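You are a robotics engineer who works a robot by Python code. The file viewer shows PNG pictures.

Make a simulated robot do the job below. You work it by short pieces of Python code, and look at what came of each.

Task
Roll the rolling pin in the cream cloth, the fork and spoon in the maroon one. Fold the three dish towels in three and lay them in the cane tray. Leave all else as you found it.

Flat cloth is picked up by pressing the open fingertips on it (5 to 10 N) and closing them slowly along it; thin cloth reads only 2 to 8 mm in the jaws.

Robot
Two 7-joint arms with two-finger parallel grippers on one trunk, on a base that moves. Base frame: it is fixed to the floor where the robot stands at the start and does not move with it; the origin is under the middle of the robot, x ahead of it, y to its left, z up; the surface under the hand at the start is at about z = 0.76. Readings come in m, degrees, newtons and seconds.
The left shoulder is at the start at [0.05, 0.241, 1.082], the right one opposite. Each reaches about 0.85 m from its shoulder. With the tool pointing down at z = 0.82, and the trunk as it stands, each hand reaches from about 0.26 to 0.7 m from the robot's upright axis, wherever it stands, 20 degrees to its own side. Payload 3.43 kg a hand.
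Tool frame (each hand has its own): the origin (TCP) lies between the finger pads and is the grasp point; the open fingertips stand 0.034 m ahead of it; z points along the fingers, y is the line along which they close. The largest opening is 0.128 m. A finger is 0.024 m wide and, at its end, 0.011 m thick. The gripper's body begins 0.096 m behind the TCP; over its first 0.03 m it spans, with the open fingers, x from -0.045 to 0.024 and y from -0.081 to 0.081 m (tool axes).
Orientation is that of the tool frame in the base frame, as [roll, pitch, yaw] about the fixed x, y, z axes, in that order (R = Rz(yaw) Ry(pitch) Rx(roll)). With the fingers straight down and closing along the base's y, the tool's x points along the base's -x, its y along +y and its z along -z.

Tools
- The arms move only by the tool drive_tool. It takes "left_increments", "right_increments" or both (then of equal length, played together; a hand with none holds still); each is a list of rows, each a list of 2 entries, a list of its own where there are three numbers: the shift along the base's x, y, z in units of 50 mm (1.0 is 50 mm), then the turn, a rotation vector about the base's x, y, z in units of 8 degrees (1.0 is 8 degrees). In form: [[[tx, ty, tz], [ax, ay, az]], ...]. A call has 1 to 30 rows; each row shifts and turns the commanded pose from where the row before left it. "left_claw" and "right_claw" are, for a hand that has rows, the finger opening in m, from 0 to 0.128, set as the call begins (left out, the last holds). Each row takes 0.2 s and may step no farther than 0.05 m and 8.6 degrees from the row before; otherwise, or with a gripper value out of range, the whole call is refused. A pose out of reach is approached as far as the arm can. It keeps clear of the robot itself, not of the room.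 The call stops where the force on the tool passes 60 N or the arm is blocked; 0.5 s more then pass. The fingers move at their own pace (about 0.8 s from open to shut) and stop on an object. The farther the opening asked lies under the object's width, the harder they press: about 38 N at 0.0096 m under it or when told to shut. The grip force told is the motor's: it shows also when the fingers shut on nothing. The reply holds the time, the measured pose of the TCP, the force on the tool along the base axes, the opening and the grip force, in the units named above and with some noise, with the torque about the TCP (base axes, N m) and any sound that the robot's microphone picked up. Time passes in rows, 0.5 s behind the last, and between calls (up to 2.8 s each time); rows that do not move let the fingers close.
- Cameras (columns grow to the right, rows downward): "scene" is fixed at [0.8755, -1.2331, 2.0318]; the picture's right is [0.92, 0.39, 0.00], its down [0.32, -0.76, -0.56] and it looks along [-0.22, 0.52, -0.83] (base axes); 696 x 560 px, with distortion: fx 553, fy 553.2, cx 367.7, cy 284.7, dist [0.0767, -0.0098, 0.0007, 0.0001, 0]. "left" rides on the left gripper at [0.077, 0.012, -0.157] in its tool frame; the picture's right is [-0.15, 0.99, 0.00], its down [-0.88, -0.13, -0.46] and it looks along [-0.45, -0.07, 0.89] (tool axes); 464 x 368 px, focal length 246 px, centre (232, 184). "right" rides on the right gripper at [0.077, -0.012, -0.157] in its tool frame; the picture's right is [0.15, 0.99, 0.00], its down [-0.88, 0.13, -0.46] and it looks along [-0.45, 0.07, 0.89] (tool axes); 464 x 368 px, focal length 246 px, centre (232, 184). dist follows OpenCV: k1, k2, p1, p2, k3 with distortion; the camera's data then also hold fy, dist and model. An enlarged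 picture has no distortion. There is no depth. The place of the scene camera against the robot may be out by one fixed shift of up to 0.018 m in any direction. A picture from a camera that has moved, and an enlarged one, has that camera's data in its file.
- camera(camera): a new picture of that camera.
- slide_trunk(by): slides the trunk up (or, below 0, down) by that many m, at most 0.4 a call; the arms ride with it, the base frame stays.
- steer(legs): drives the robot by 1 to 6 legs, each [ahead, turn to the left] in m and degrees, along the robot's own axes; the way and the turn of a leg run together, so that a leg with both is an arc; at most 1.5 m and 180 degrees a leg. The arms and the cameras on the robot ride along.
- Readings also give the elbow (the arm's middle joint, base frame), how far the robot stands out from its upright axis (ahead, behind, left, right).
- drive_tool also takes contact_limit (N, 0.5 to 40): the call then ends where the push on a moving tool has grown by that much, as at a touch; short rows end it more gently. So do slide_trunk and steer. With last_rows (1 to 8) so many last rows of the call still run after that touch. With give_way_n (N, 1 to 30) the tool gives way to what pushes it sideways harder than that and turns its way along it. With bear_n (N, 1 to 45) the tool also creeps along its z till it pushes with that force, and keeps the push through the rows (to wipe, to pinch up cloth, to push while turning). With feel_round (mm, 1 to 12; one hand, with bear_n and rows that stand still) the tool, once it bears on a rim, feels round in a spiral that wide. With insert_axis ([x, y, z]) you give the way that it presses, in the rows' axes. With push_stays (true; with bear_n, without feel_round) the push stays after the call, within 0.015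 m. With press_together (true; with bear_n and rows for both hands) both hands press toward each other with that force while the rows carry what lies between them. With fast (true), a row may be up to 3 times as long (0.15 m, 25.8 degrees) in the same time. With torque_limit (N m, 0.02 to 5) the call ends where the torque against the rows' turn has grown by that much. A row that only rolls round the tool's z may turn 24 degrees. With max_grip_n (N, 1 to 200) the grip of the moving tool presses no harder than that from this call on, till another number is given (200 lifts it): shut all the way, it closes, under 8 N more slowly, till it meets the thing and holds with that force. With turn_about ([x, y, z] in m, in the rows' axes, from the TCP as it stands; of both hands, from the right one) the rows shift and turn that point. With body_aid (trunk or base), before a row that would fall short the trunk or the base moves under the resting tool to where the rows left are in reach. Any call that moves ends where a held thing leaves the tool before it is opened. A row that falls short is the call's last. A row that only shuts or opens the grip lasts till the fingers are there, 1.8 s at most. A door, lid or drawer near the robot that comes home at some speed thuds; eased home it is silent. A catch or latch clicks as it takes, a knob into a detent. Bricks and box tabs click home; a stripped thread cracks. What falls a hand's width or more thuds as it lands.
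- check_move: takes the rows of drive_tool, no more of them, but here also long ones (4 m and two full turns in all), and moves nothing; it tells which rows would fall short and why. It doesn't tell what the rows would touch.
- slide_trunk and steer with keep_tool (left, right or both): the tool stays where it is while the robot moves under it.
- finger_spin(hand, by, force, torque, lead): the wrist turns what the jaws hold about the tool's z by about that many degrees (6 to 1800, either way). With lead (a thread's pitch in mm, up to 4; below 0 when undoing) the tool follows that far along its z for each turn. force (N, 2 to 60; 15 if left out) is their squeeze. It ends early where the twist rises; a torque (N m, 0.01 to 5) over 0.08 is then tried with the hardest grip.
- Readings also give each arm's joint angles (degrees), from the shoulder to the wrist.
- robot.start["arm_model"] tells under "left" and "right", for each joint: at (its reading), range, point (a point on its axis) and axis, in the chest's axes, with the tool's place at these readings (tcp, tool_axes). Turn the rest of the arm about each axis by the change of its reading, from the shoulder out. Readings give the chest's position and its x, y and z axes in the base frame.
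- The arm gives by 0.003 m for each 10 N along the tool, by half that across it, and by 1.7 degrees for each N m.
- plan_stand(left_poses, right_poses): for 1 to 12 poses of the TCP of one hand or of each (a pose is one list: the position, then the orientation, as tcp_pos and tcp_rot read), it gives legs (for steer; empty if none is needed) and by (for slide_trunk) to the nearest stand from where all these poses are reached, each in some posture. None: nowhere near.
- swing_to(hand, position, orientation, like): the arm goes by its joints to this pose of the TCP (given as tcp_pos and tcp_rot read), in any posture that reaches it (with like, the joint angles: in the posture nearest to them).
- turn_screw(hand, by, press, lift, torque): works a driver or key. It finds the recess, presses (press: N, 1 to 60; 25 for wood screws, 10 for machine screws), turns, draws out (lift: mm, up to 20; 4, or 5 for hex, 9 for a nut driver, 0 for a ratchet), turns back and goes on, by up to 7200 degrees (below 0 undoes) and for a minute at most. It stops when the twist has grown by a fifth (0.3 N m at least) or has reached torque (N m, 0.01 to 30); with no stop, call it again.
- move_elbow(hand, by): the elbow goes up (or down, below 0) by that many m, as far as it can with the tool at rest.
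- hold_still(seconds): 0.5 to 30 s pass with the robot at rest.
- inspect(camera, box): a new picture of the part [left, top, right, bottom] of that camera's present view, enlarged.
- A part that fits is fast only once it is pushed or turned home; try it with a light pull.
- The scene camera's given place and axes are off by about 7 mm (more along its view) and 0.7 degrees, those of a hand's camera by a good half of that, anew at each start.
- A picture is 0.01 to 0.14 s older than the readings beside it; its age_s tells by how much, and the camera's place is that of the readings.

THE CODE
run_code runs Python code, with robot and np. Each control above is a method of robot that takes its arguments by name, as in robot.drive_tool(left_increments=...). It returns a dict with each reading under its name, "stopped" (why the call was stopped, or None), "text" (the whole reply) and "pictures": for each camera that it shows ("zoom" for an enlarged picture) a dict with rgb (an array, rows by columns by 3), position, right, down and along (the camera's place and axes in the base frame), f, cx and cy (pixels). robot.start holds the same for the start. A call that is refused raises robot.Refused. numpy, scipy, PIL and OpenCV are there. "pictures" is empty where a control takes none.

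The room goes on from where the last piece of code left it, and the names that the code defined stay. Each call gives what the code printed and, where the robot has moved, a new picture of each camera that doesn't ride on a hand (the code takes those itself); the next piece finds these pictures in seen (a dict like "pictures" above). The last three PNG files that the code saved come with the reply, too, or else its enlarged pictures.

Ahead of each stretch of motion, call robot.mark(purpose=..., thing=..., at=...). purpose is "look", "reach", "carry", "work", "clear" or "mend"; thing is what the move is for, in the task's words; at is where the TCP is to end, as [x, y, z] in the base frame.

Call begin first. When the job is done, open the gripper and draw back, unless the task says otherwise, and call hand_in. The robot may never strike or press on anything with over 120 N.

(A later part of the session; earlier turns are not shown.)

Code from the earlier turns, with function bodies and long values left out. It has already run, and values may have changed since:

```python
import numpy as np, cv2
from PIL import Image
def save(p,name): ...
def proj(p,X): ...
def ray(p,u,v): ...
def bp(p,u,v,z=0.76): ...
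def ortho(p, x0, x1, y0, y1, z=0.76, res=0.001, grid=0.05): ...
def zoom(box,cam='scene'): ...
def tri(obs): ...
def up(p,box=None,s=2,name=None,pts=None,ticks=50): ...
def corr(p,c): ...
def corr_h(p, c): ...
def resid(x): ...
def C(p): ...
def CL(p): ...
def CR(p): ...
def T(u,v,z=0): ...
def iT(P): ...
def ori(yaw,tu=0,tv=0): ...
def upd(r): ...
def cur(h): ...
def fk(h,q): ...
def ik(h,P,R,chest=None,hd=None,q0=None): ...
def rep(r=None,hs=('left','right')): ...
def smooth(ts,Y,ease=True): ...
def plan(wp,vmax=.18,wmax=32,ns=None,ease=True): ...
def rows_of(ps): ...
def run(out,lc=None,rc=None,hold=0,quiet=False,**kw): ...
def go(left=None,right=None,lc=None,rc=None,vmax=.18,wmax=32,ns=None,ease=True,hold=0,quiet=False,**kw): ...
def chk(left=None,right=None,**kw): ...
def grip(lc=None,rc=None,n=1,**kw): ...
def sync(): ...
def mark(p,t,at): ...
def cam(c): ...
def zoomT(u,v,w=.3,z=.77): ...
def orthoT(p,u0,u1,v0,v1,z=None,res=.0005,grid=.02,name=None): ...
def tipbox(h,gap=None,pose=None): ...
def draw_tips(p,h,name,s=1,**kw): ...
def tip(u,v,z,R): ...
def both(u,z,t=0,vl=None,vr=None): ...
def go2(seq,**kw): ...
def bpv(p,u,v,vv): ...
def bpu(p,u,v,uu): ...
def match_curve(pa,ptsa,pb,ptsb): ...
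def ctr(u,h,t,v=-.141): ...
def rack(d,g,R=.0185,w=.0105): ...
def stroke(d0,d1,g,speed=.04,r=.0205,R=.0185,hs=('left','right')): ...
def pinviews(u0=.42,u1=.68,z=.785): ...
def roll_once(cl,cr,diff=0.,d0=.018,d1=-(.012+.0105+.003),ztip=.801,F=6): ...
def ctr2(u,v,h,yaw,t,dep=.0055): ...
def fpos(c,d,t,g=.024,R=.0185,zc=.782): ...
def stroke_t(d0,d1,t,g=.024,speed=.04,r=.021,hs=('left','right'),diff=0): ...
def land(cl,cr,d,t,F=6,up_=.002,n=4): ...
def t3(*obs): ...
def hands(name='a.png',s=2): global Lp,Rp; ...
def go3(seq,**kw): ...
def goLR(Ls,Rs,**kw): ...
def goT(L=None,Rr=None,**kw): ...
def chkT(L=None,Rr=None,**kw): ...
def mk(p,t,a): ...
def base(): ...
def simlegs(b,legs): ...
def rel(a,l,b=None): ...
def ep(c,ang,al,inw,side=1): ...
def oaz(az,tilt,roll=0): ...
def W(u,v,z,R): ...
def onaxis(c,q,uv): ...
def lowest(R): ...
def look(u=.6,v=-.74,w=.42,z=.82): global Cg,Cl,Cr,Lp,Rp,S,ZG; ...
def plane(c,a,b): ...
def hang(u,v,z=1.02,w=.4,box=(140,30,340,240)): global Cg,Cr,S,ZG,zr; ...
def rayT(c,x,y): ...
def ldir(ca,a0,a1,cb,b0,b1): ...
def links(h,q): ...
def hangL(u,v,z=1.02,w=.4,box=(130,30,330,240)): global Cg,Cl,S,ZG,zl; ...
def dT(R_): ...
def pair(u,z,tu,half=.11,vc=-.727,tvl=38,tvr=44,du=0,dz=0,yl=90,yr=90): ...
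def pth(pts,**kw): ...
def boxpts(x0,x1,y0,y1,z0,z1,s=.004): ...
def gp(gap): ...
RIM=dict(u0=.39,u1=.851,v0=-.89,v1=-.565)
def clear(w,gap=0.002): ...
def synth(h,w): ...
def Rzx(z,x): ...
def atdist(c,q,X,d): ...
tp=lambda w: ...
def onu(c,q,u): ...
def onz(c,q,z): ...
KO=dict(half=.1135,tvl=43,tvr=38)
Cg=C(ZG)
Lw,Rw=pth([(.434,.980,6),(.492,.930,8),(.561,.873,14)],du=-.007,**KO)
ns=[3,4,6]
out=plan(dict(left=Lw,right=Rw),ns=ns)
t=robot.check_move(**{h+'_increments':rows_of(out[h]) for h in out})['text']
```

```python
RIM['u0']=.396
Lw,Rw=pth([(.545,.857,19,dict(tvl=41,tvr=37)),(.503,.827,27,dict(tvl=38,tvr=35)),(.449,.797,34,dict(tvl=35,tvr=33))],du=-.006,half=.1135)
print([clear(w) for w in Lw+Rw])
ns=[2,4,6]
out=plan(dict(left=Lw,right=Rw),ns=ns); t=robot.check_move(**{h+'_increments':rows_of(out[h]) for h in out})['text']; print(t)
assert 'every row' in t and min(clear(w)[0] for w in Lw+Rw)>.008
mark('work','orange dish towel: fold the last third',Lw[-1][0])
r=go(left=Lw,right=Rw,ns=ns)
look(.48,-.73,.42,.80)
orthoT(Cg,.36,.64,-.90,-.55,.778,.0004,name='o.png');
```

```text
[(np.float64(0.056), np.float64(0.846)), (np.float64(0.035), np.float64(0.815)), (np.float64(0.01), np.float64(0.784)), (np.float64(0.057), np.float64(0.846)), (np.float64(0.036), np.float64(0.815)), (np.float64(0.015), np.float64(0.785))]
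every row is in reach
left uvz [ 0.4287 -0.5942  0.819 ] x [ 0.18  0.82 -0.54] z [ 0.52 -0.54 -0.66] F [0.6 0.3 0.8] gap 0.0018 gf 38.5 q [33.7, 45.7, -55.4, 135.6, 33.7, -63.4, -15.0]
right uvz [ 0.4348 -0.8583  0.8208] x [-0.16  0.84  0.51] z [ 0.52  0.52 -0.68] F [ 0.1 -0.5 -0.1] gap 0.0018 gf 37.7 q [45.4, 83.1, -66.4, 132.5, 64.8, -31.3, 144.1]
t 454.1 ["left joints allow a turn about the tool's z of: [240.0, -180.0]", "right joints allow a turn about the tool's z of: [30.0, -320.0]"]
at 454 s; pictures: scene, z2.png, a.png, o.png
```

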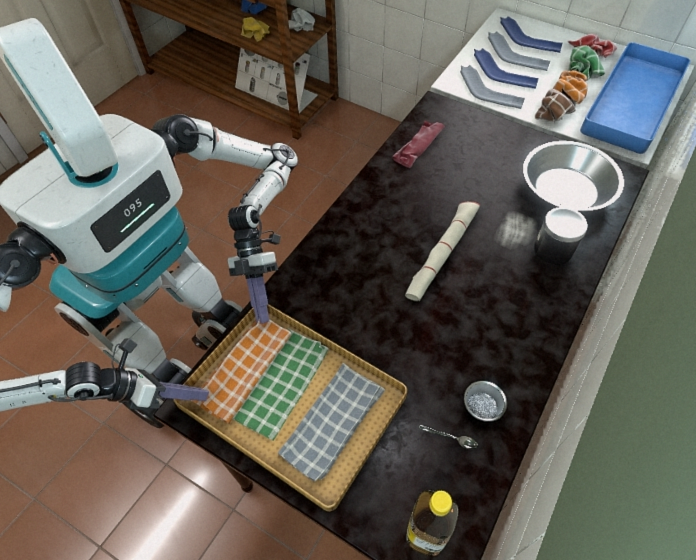

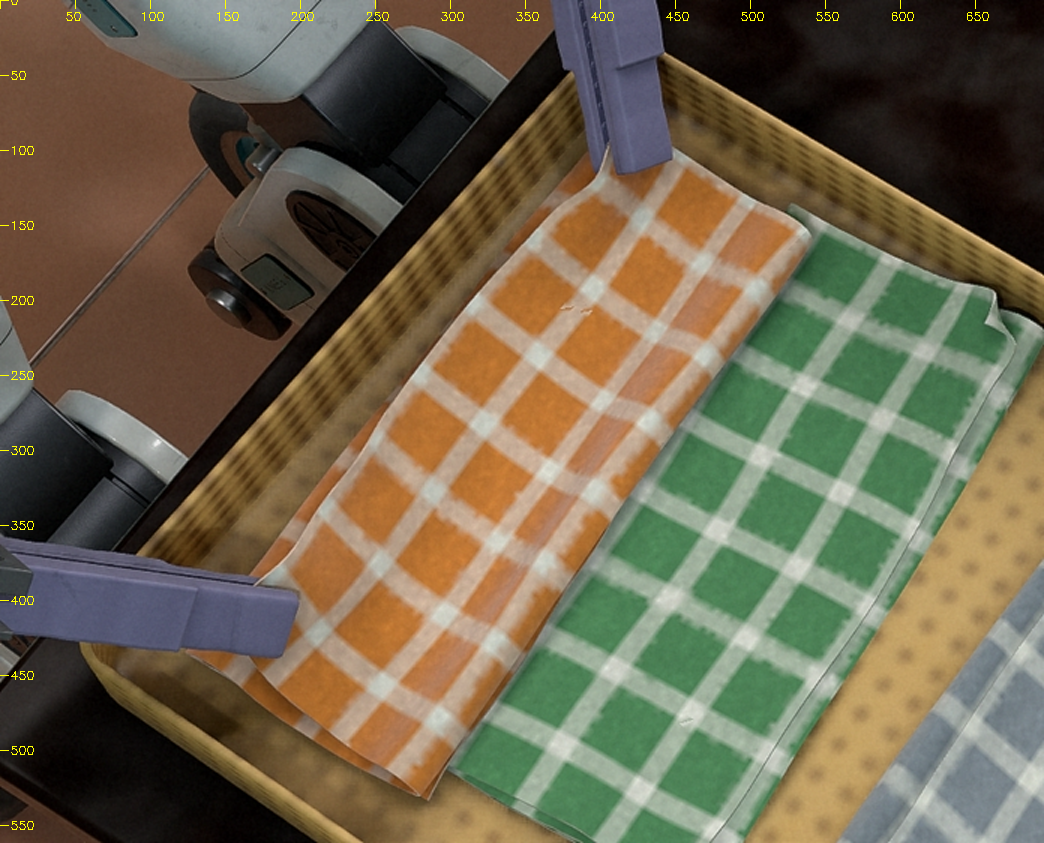

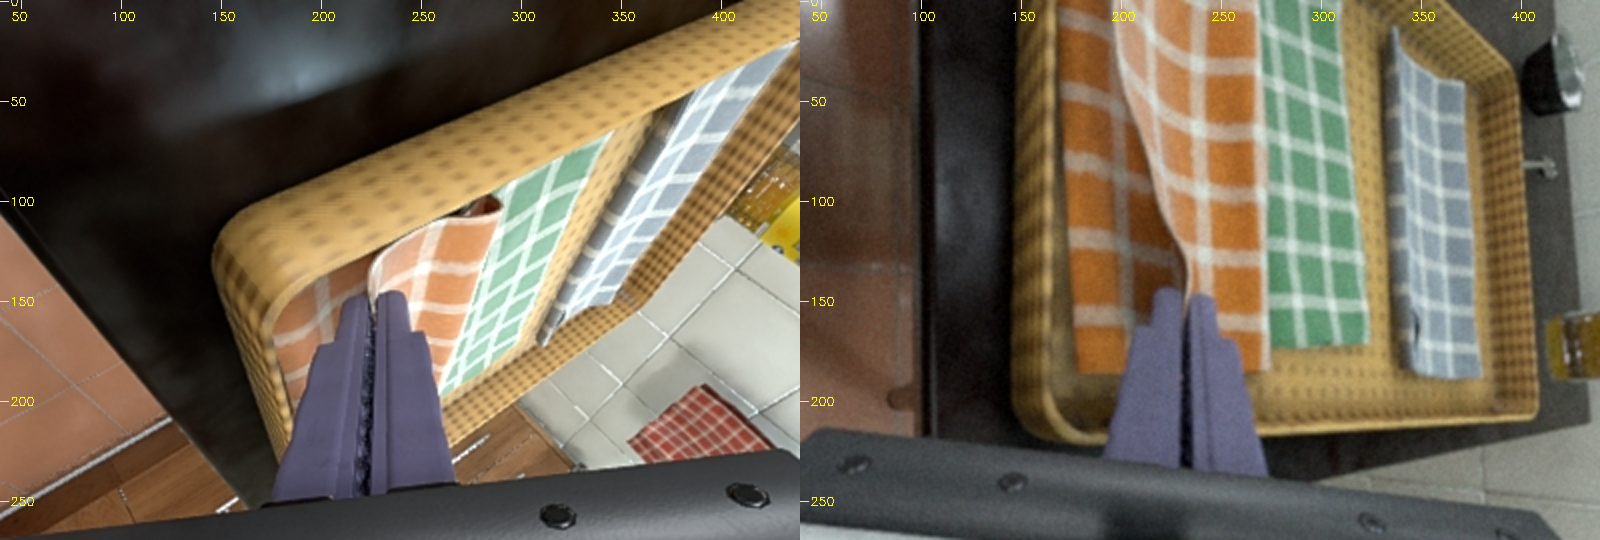

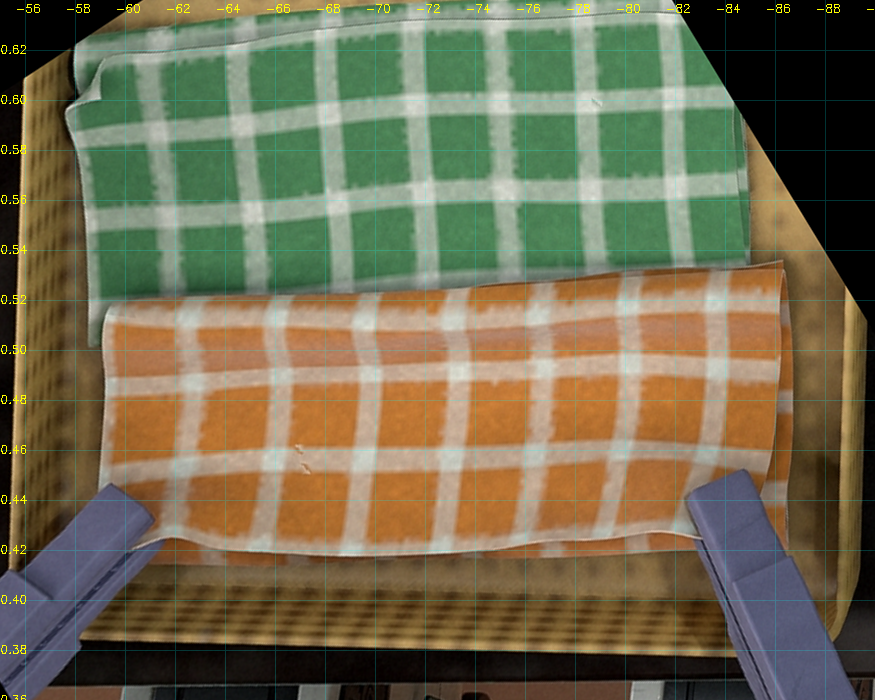

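```python
L1,R1=pth([(.444,.793,28,dict(tvl=32,tvr=31))],du=-.004,half=.1135)
Lw,Rw=pth([(.4435,.7935,26,dict(tvl=31,tvr=30,half=.1135)),(.44,.792,15,dict(tvl=25,tvr=25,half=.118)),(.436,.796,5,dict(tvl=18,tvr=18,half=.124)),(.436,.83,3,dict(tvl=17,tvr=17,half=.128)),(.42,.94,8,dict(tvl=17,tvr=17,half=.15))],du=-.003)
print([clear(w) for w in L1+R1]); print([clear(w,.018) for w in Lw]); print([clear(w,.018) for w in Rw])
chk(left=L1+Lw,right=R1+Rw,ns=[2,3,3,2,2,5])
```

```text
[(np.float64(0.009), np.float64(0.782)), (np.float64(0.012), np.float64(0.782))]
[(np.float64(0.003), np.float64(0.779)), (np.float64(0.008), np.float64(0.782)), (np.float64(0.012), np.float64(0.791)), (np.float64(0.027), np.float64(0.825)), (np.float64(0.132), np.float64(0.934))]
[(np.float64(0.005), np.float64(0.779)), (np.float64(0.009), np.float64(0.782)), (np.float64(0.015), np.float64(0.791)), (np.float64(0.028), np.float64(0.825)), (np.float64(0.132), np.float64(0.934))]
17 rows: every row is in reach
at 454 s; pictures: scene
```

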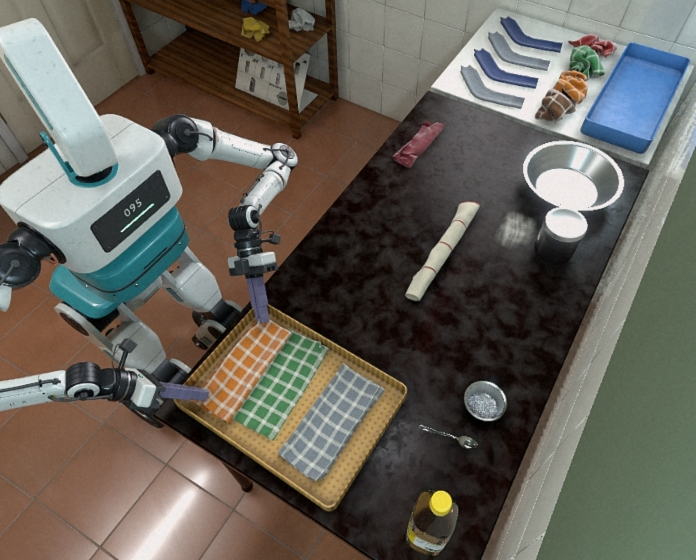

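```python
L1,R1=pth([(.446,.7955,30,dict(tvl=32,tvr=31))],du=-.003,half=.1135)
Lw,Rw=pth([(.446,.7965,29,dict(tvl=31,tvr=30,half=.1135)),(.439,.803,22,dict(tvl=27,tvr=27,half=.120)),(.429,.822,18,dict(tvl=24,tvr=24,half=.130)),(.41,.95,15,dict(tvl=20,tvr=20,half=.165))],du=-.003)
c=[clear(w)[0] for w in L1+R1]+[clear(w,.016)[0] for w in Lw+Rw]; print(c)
assert min(c)>=.005
chk(left=L1+Lw,right=R1+Rw,ns=[1,3,3,2,5])
mark('work','orange dish towel: fold the last third',L1[-1][0])
r=go(left=L1,right=R1,ns=[2],quiet=True)
mark('clear','orange dish towel',Lw[-1][0])
r=go(left=Lw,right=Rw,ns=[3,3,2,5],lc=.016,rc=.016)
```

```text
[np.float64(0.011), np.float64(0.014), np.float64(0.006), np.float64(0.013), np.float64(0.013), np.float64(0.139), np.float64(0.008), np.float64(0.014), np.float64(0.015), np.float64(0.139)]
14 rows: every row is in reach
left uvz [ 0.3997 -0.5492  0.9804] x [ 0.05  0.94 -0.34] z [ 0.25 -0.34 -0.91] F [ 1.7 -0.3 -0.3] gap 0.0158 gf 0.1 q [76.1, 39.9, -48.8, 128.3, 87.9, -100.5, -7.0]
right uvz [ 0.403  -0.9036  0.9809] x [-0.04  0.94  0.35] z [ 0.26  0.34 -0.9 ] F [-0.2 -0.  -0.6] gap 0.0158 gf 0.1 q [78.7, 76.5, -53.0, 125.1, 104.9, -87.3, 140.5]
t 458.2 ["left joints allow a turn about the tool's z of: [160.0, -180.0]", "right joints allow a turn about the tool's z of: [30.0, -310.0]"]
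at 458 s; pictures: scene
```

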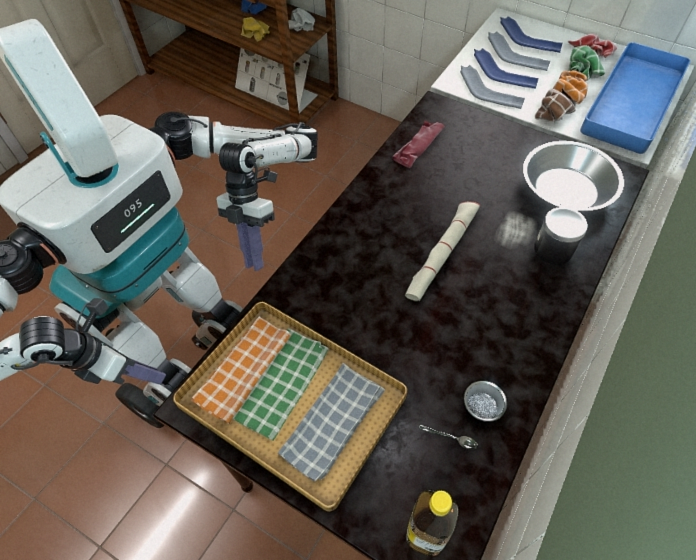

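```python
look(.60,-.73,.56,.78)
orthoT(Cg,.36,.88,-.92,-.54,.774,.0005,name='o.png');
```

```text
at 458 s; pictures: z2.png, a.png, o.png
```

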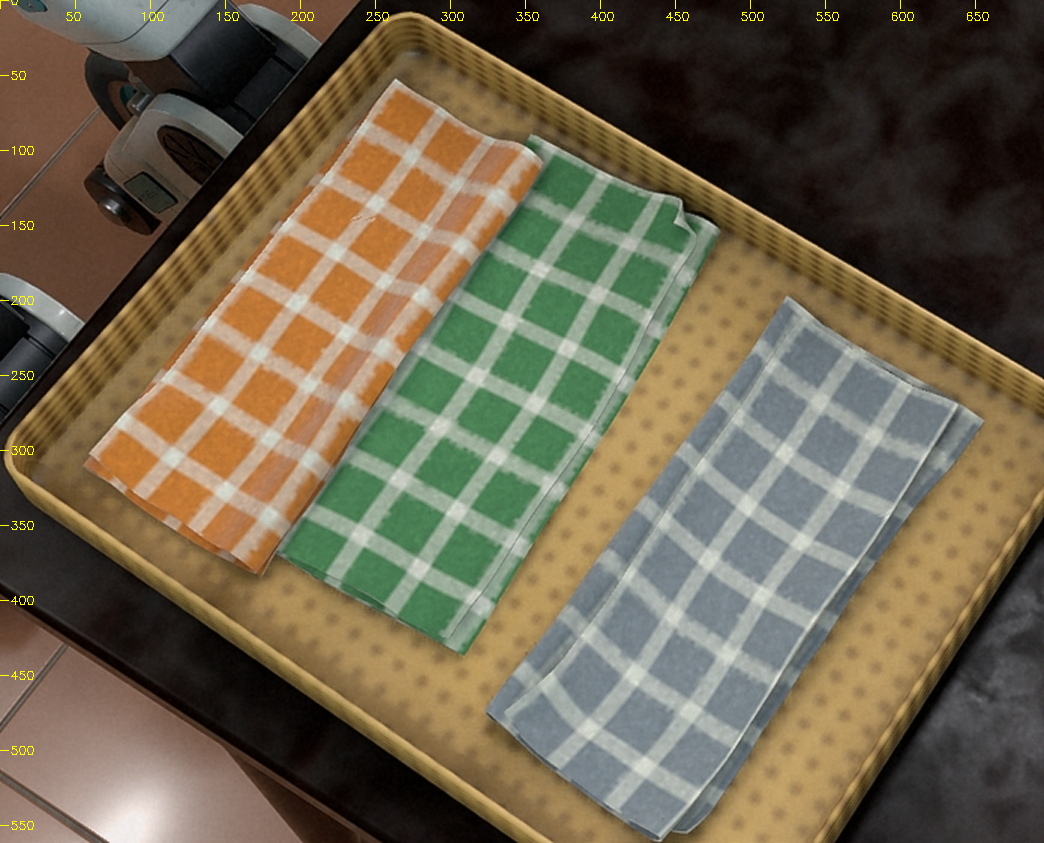

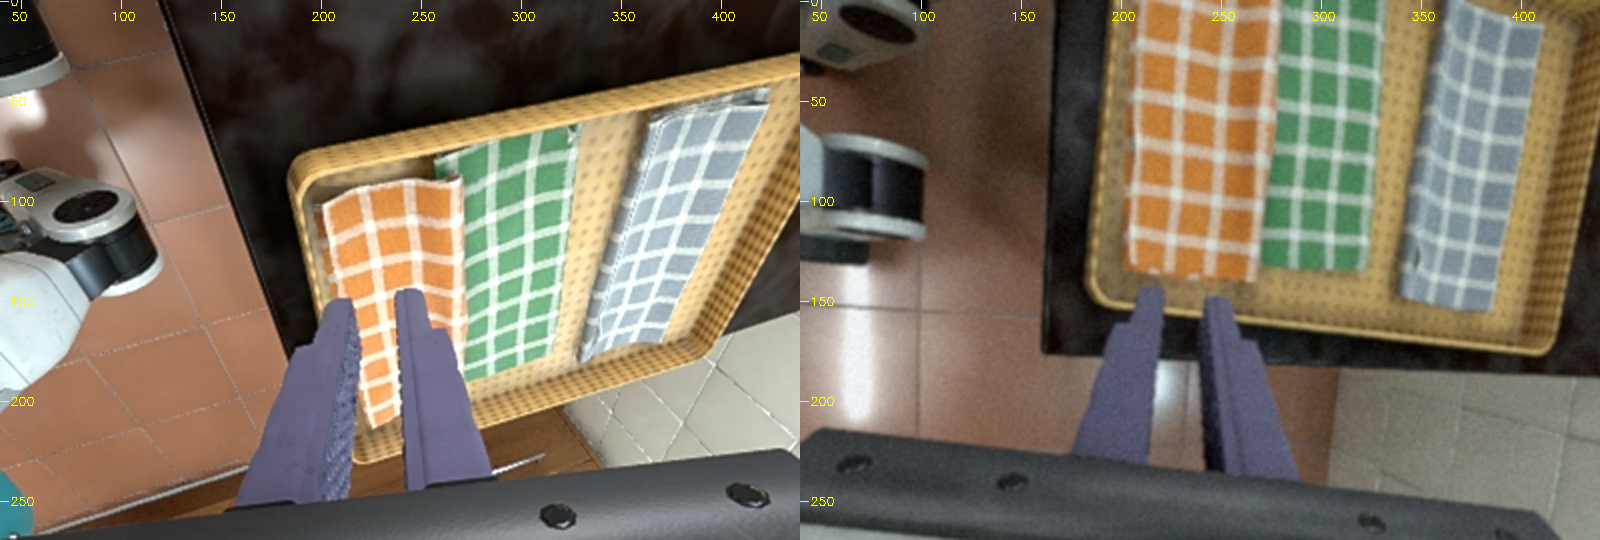

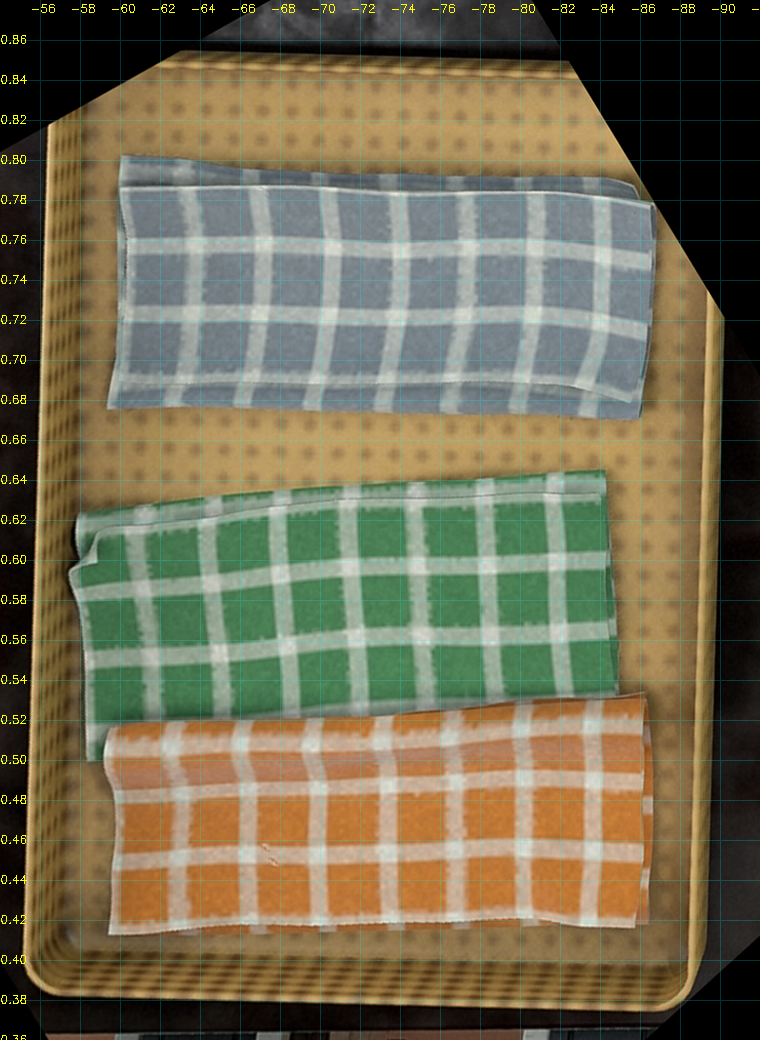

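```python
S=cam('scene'); s0=robot.start['pictures']['scene']
Image.fromarray(np.hstack([up(s0,None,1.2),up(S,None,1.2)])).save('s.png')
a=zoomT(.73,-.13,.42,.785); b=zoomT(.45,.235,.26,.775)
up(a,None,1.4,'z1.png'); up(b,None,1.4,'z2.png');
```

```text
at 458 s; pictures: s.png, z1.png, z2.png
```

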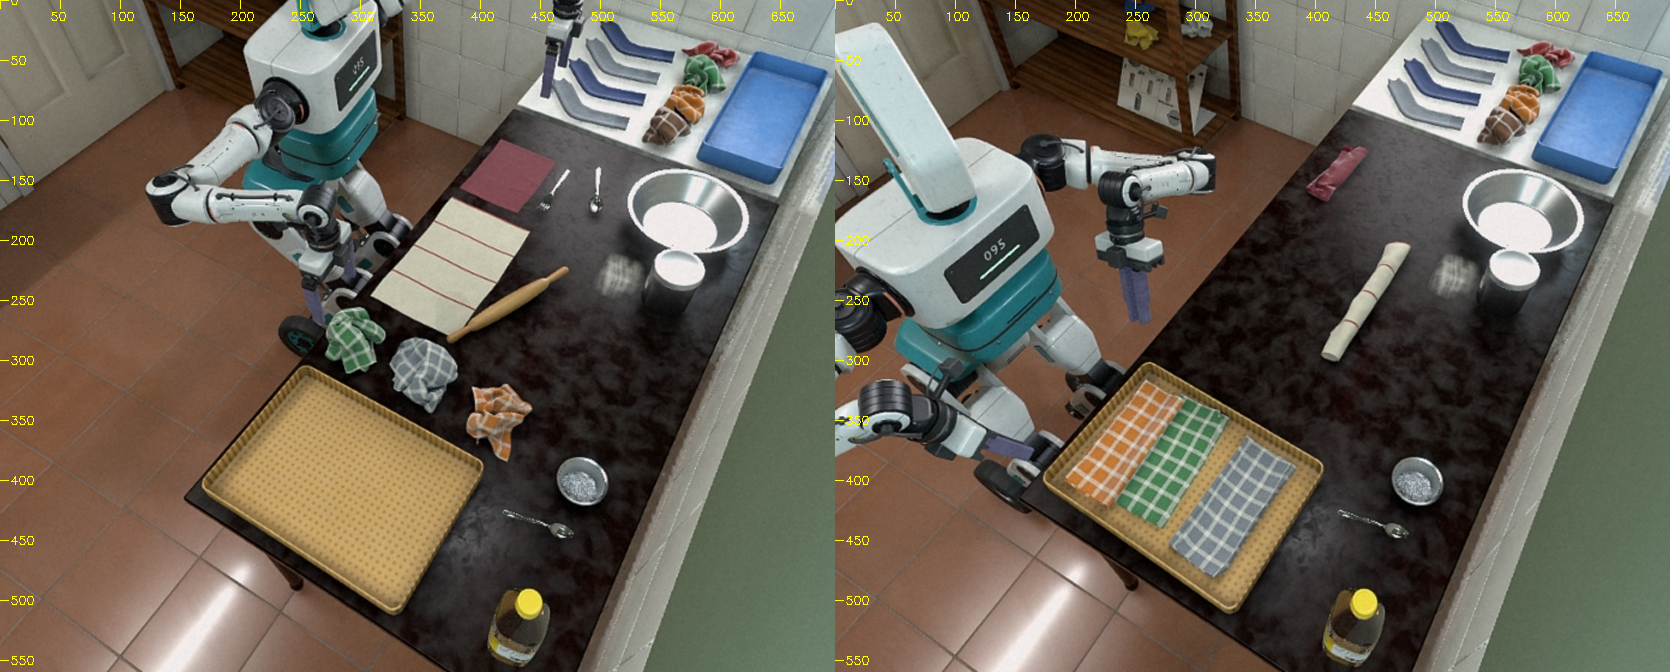

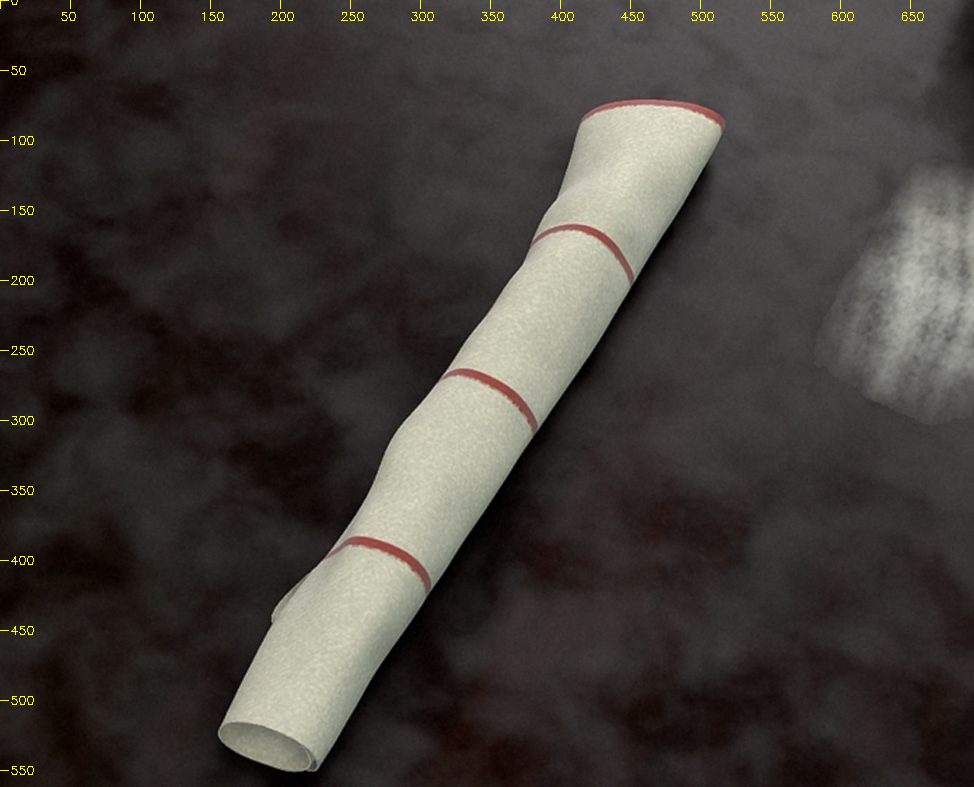

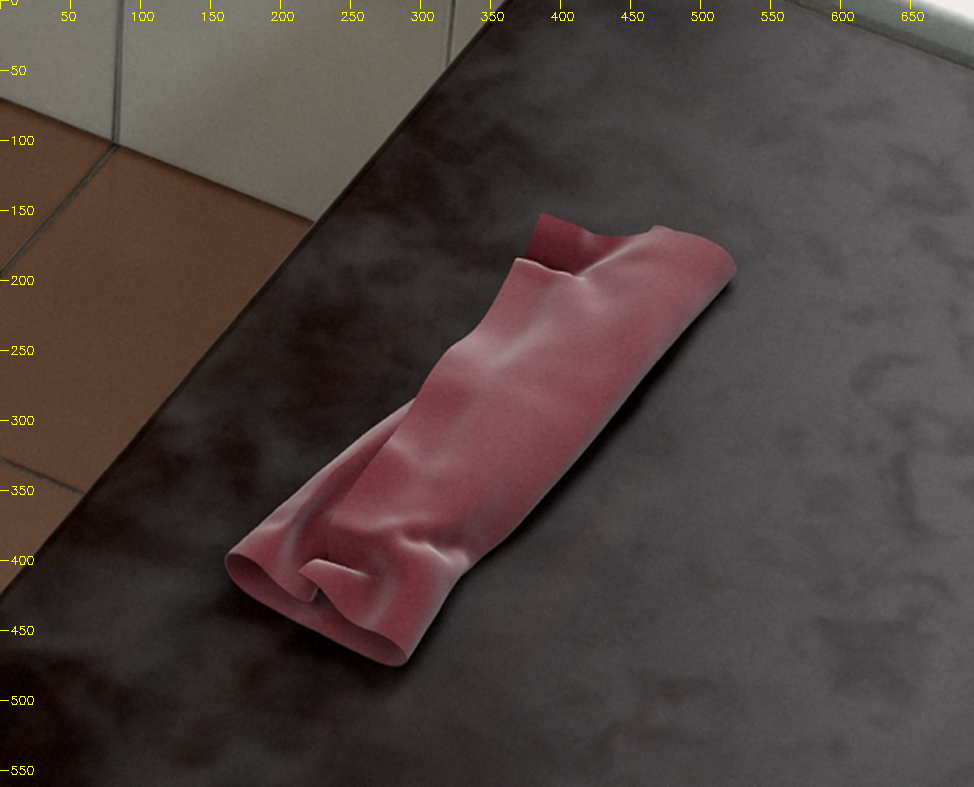

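```python
Lw=[W(.375,-.49,1.0,ori(90,12,-15))]; Rw=[W(.375,-.94,1.0,ori(90,12,15))]
out=plan(dict(left=Lw,right=Rw),ns=[6]); t=robot.check_move(**{h+'_increments':rows_of(out[h]) for h in out})['text']; print(t)
assert 'every row' in t
mark('clear','dish towels in the cane tray',Lw[-1][0])
r=go(left=Lw,right=Rw,ns=[6],lc=.09,rc=.09)
S=cam('scene'); ZG=zoomT(.62,-.73,.6,.78); up(ZG,None,1.3,'z2.png');
```

```text
every row is in reach
left uvz [ 0.3684 -0.4805  1.0323] x [ 0.03  0.97 -0.25] z [ 0.21 -0.25 -0.95] F [-0.7 -0.8  0. ] gap 0.0904 gf 0.1 q [92.2, 52.6, -52.3, 127.4, 107.3, -102.8, -11.0]
right uvz [ 0.3691 -0.9492  1.0319] x [-0.03  0.97  0.26] z [ 0.21  0.26 -0.94] F [-0.9  1.5 -0.9] gap 0.0896 gf 0.0 q [85.6, 78.1, -47.6, 121.3, 112.3, -103.0, 139.2]
t 459.9 ["left joints allow a turn about the tool's z of: [160.0, -190.0]", "right joints allow a turn about the tool's z of: [30.0, -310.0]"]
at 460 s; pictures: scene, z2.png
```

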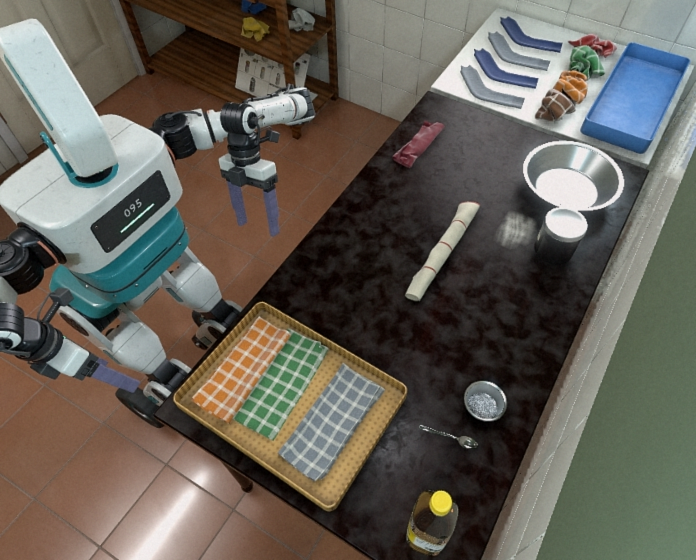

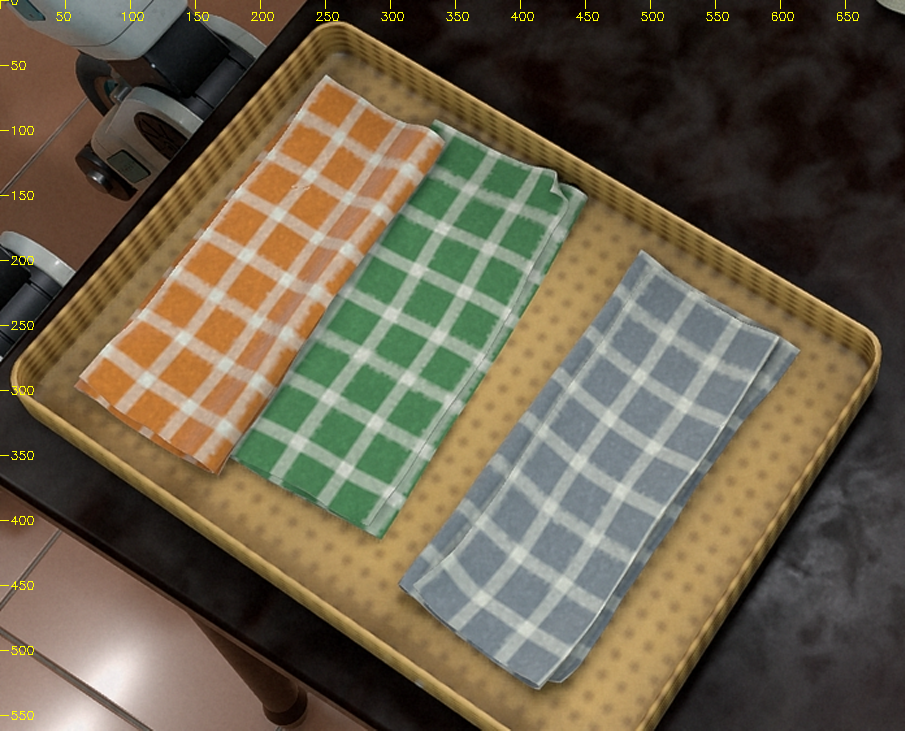

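Request:
hand_in()

```text
Handed in.
```

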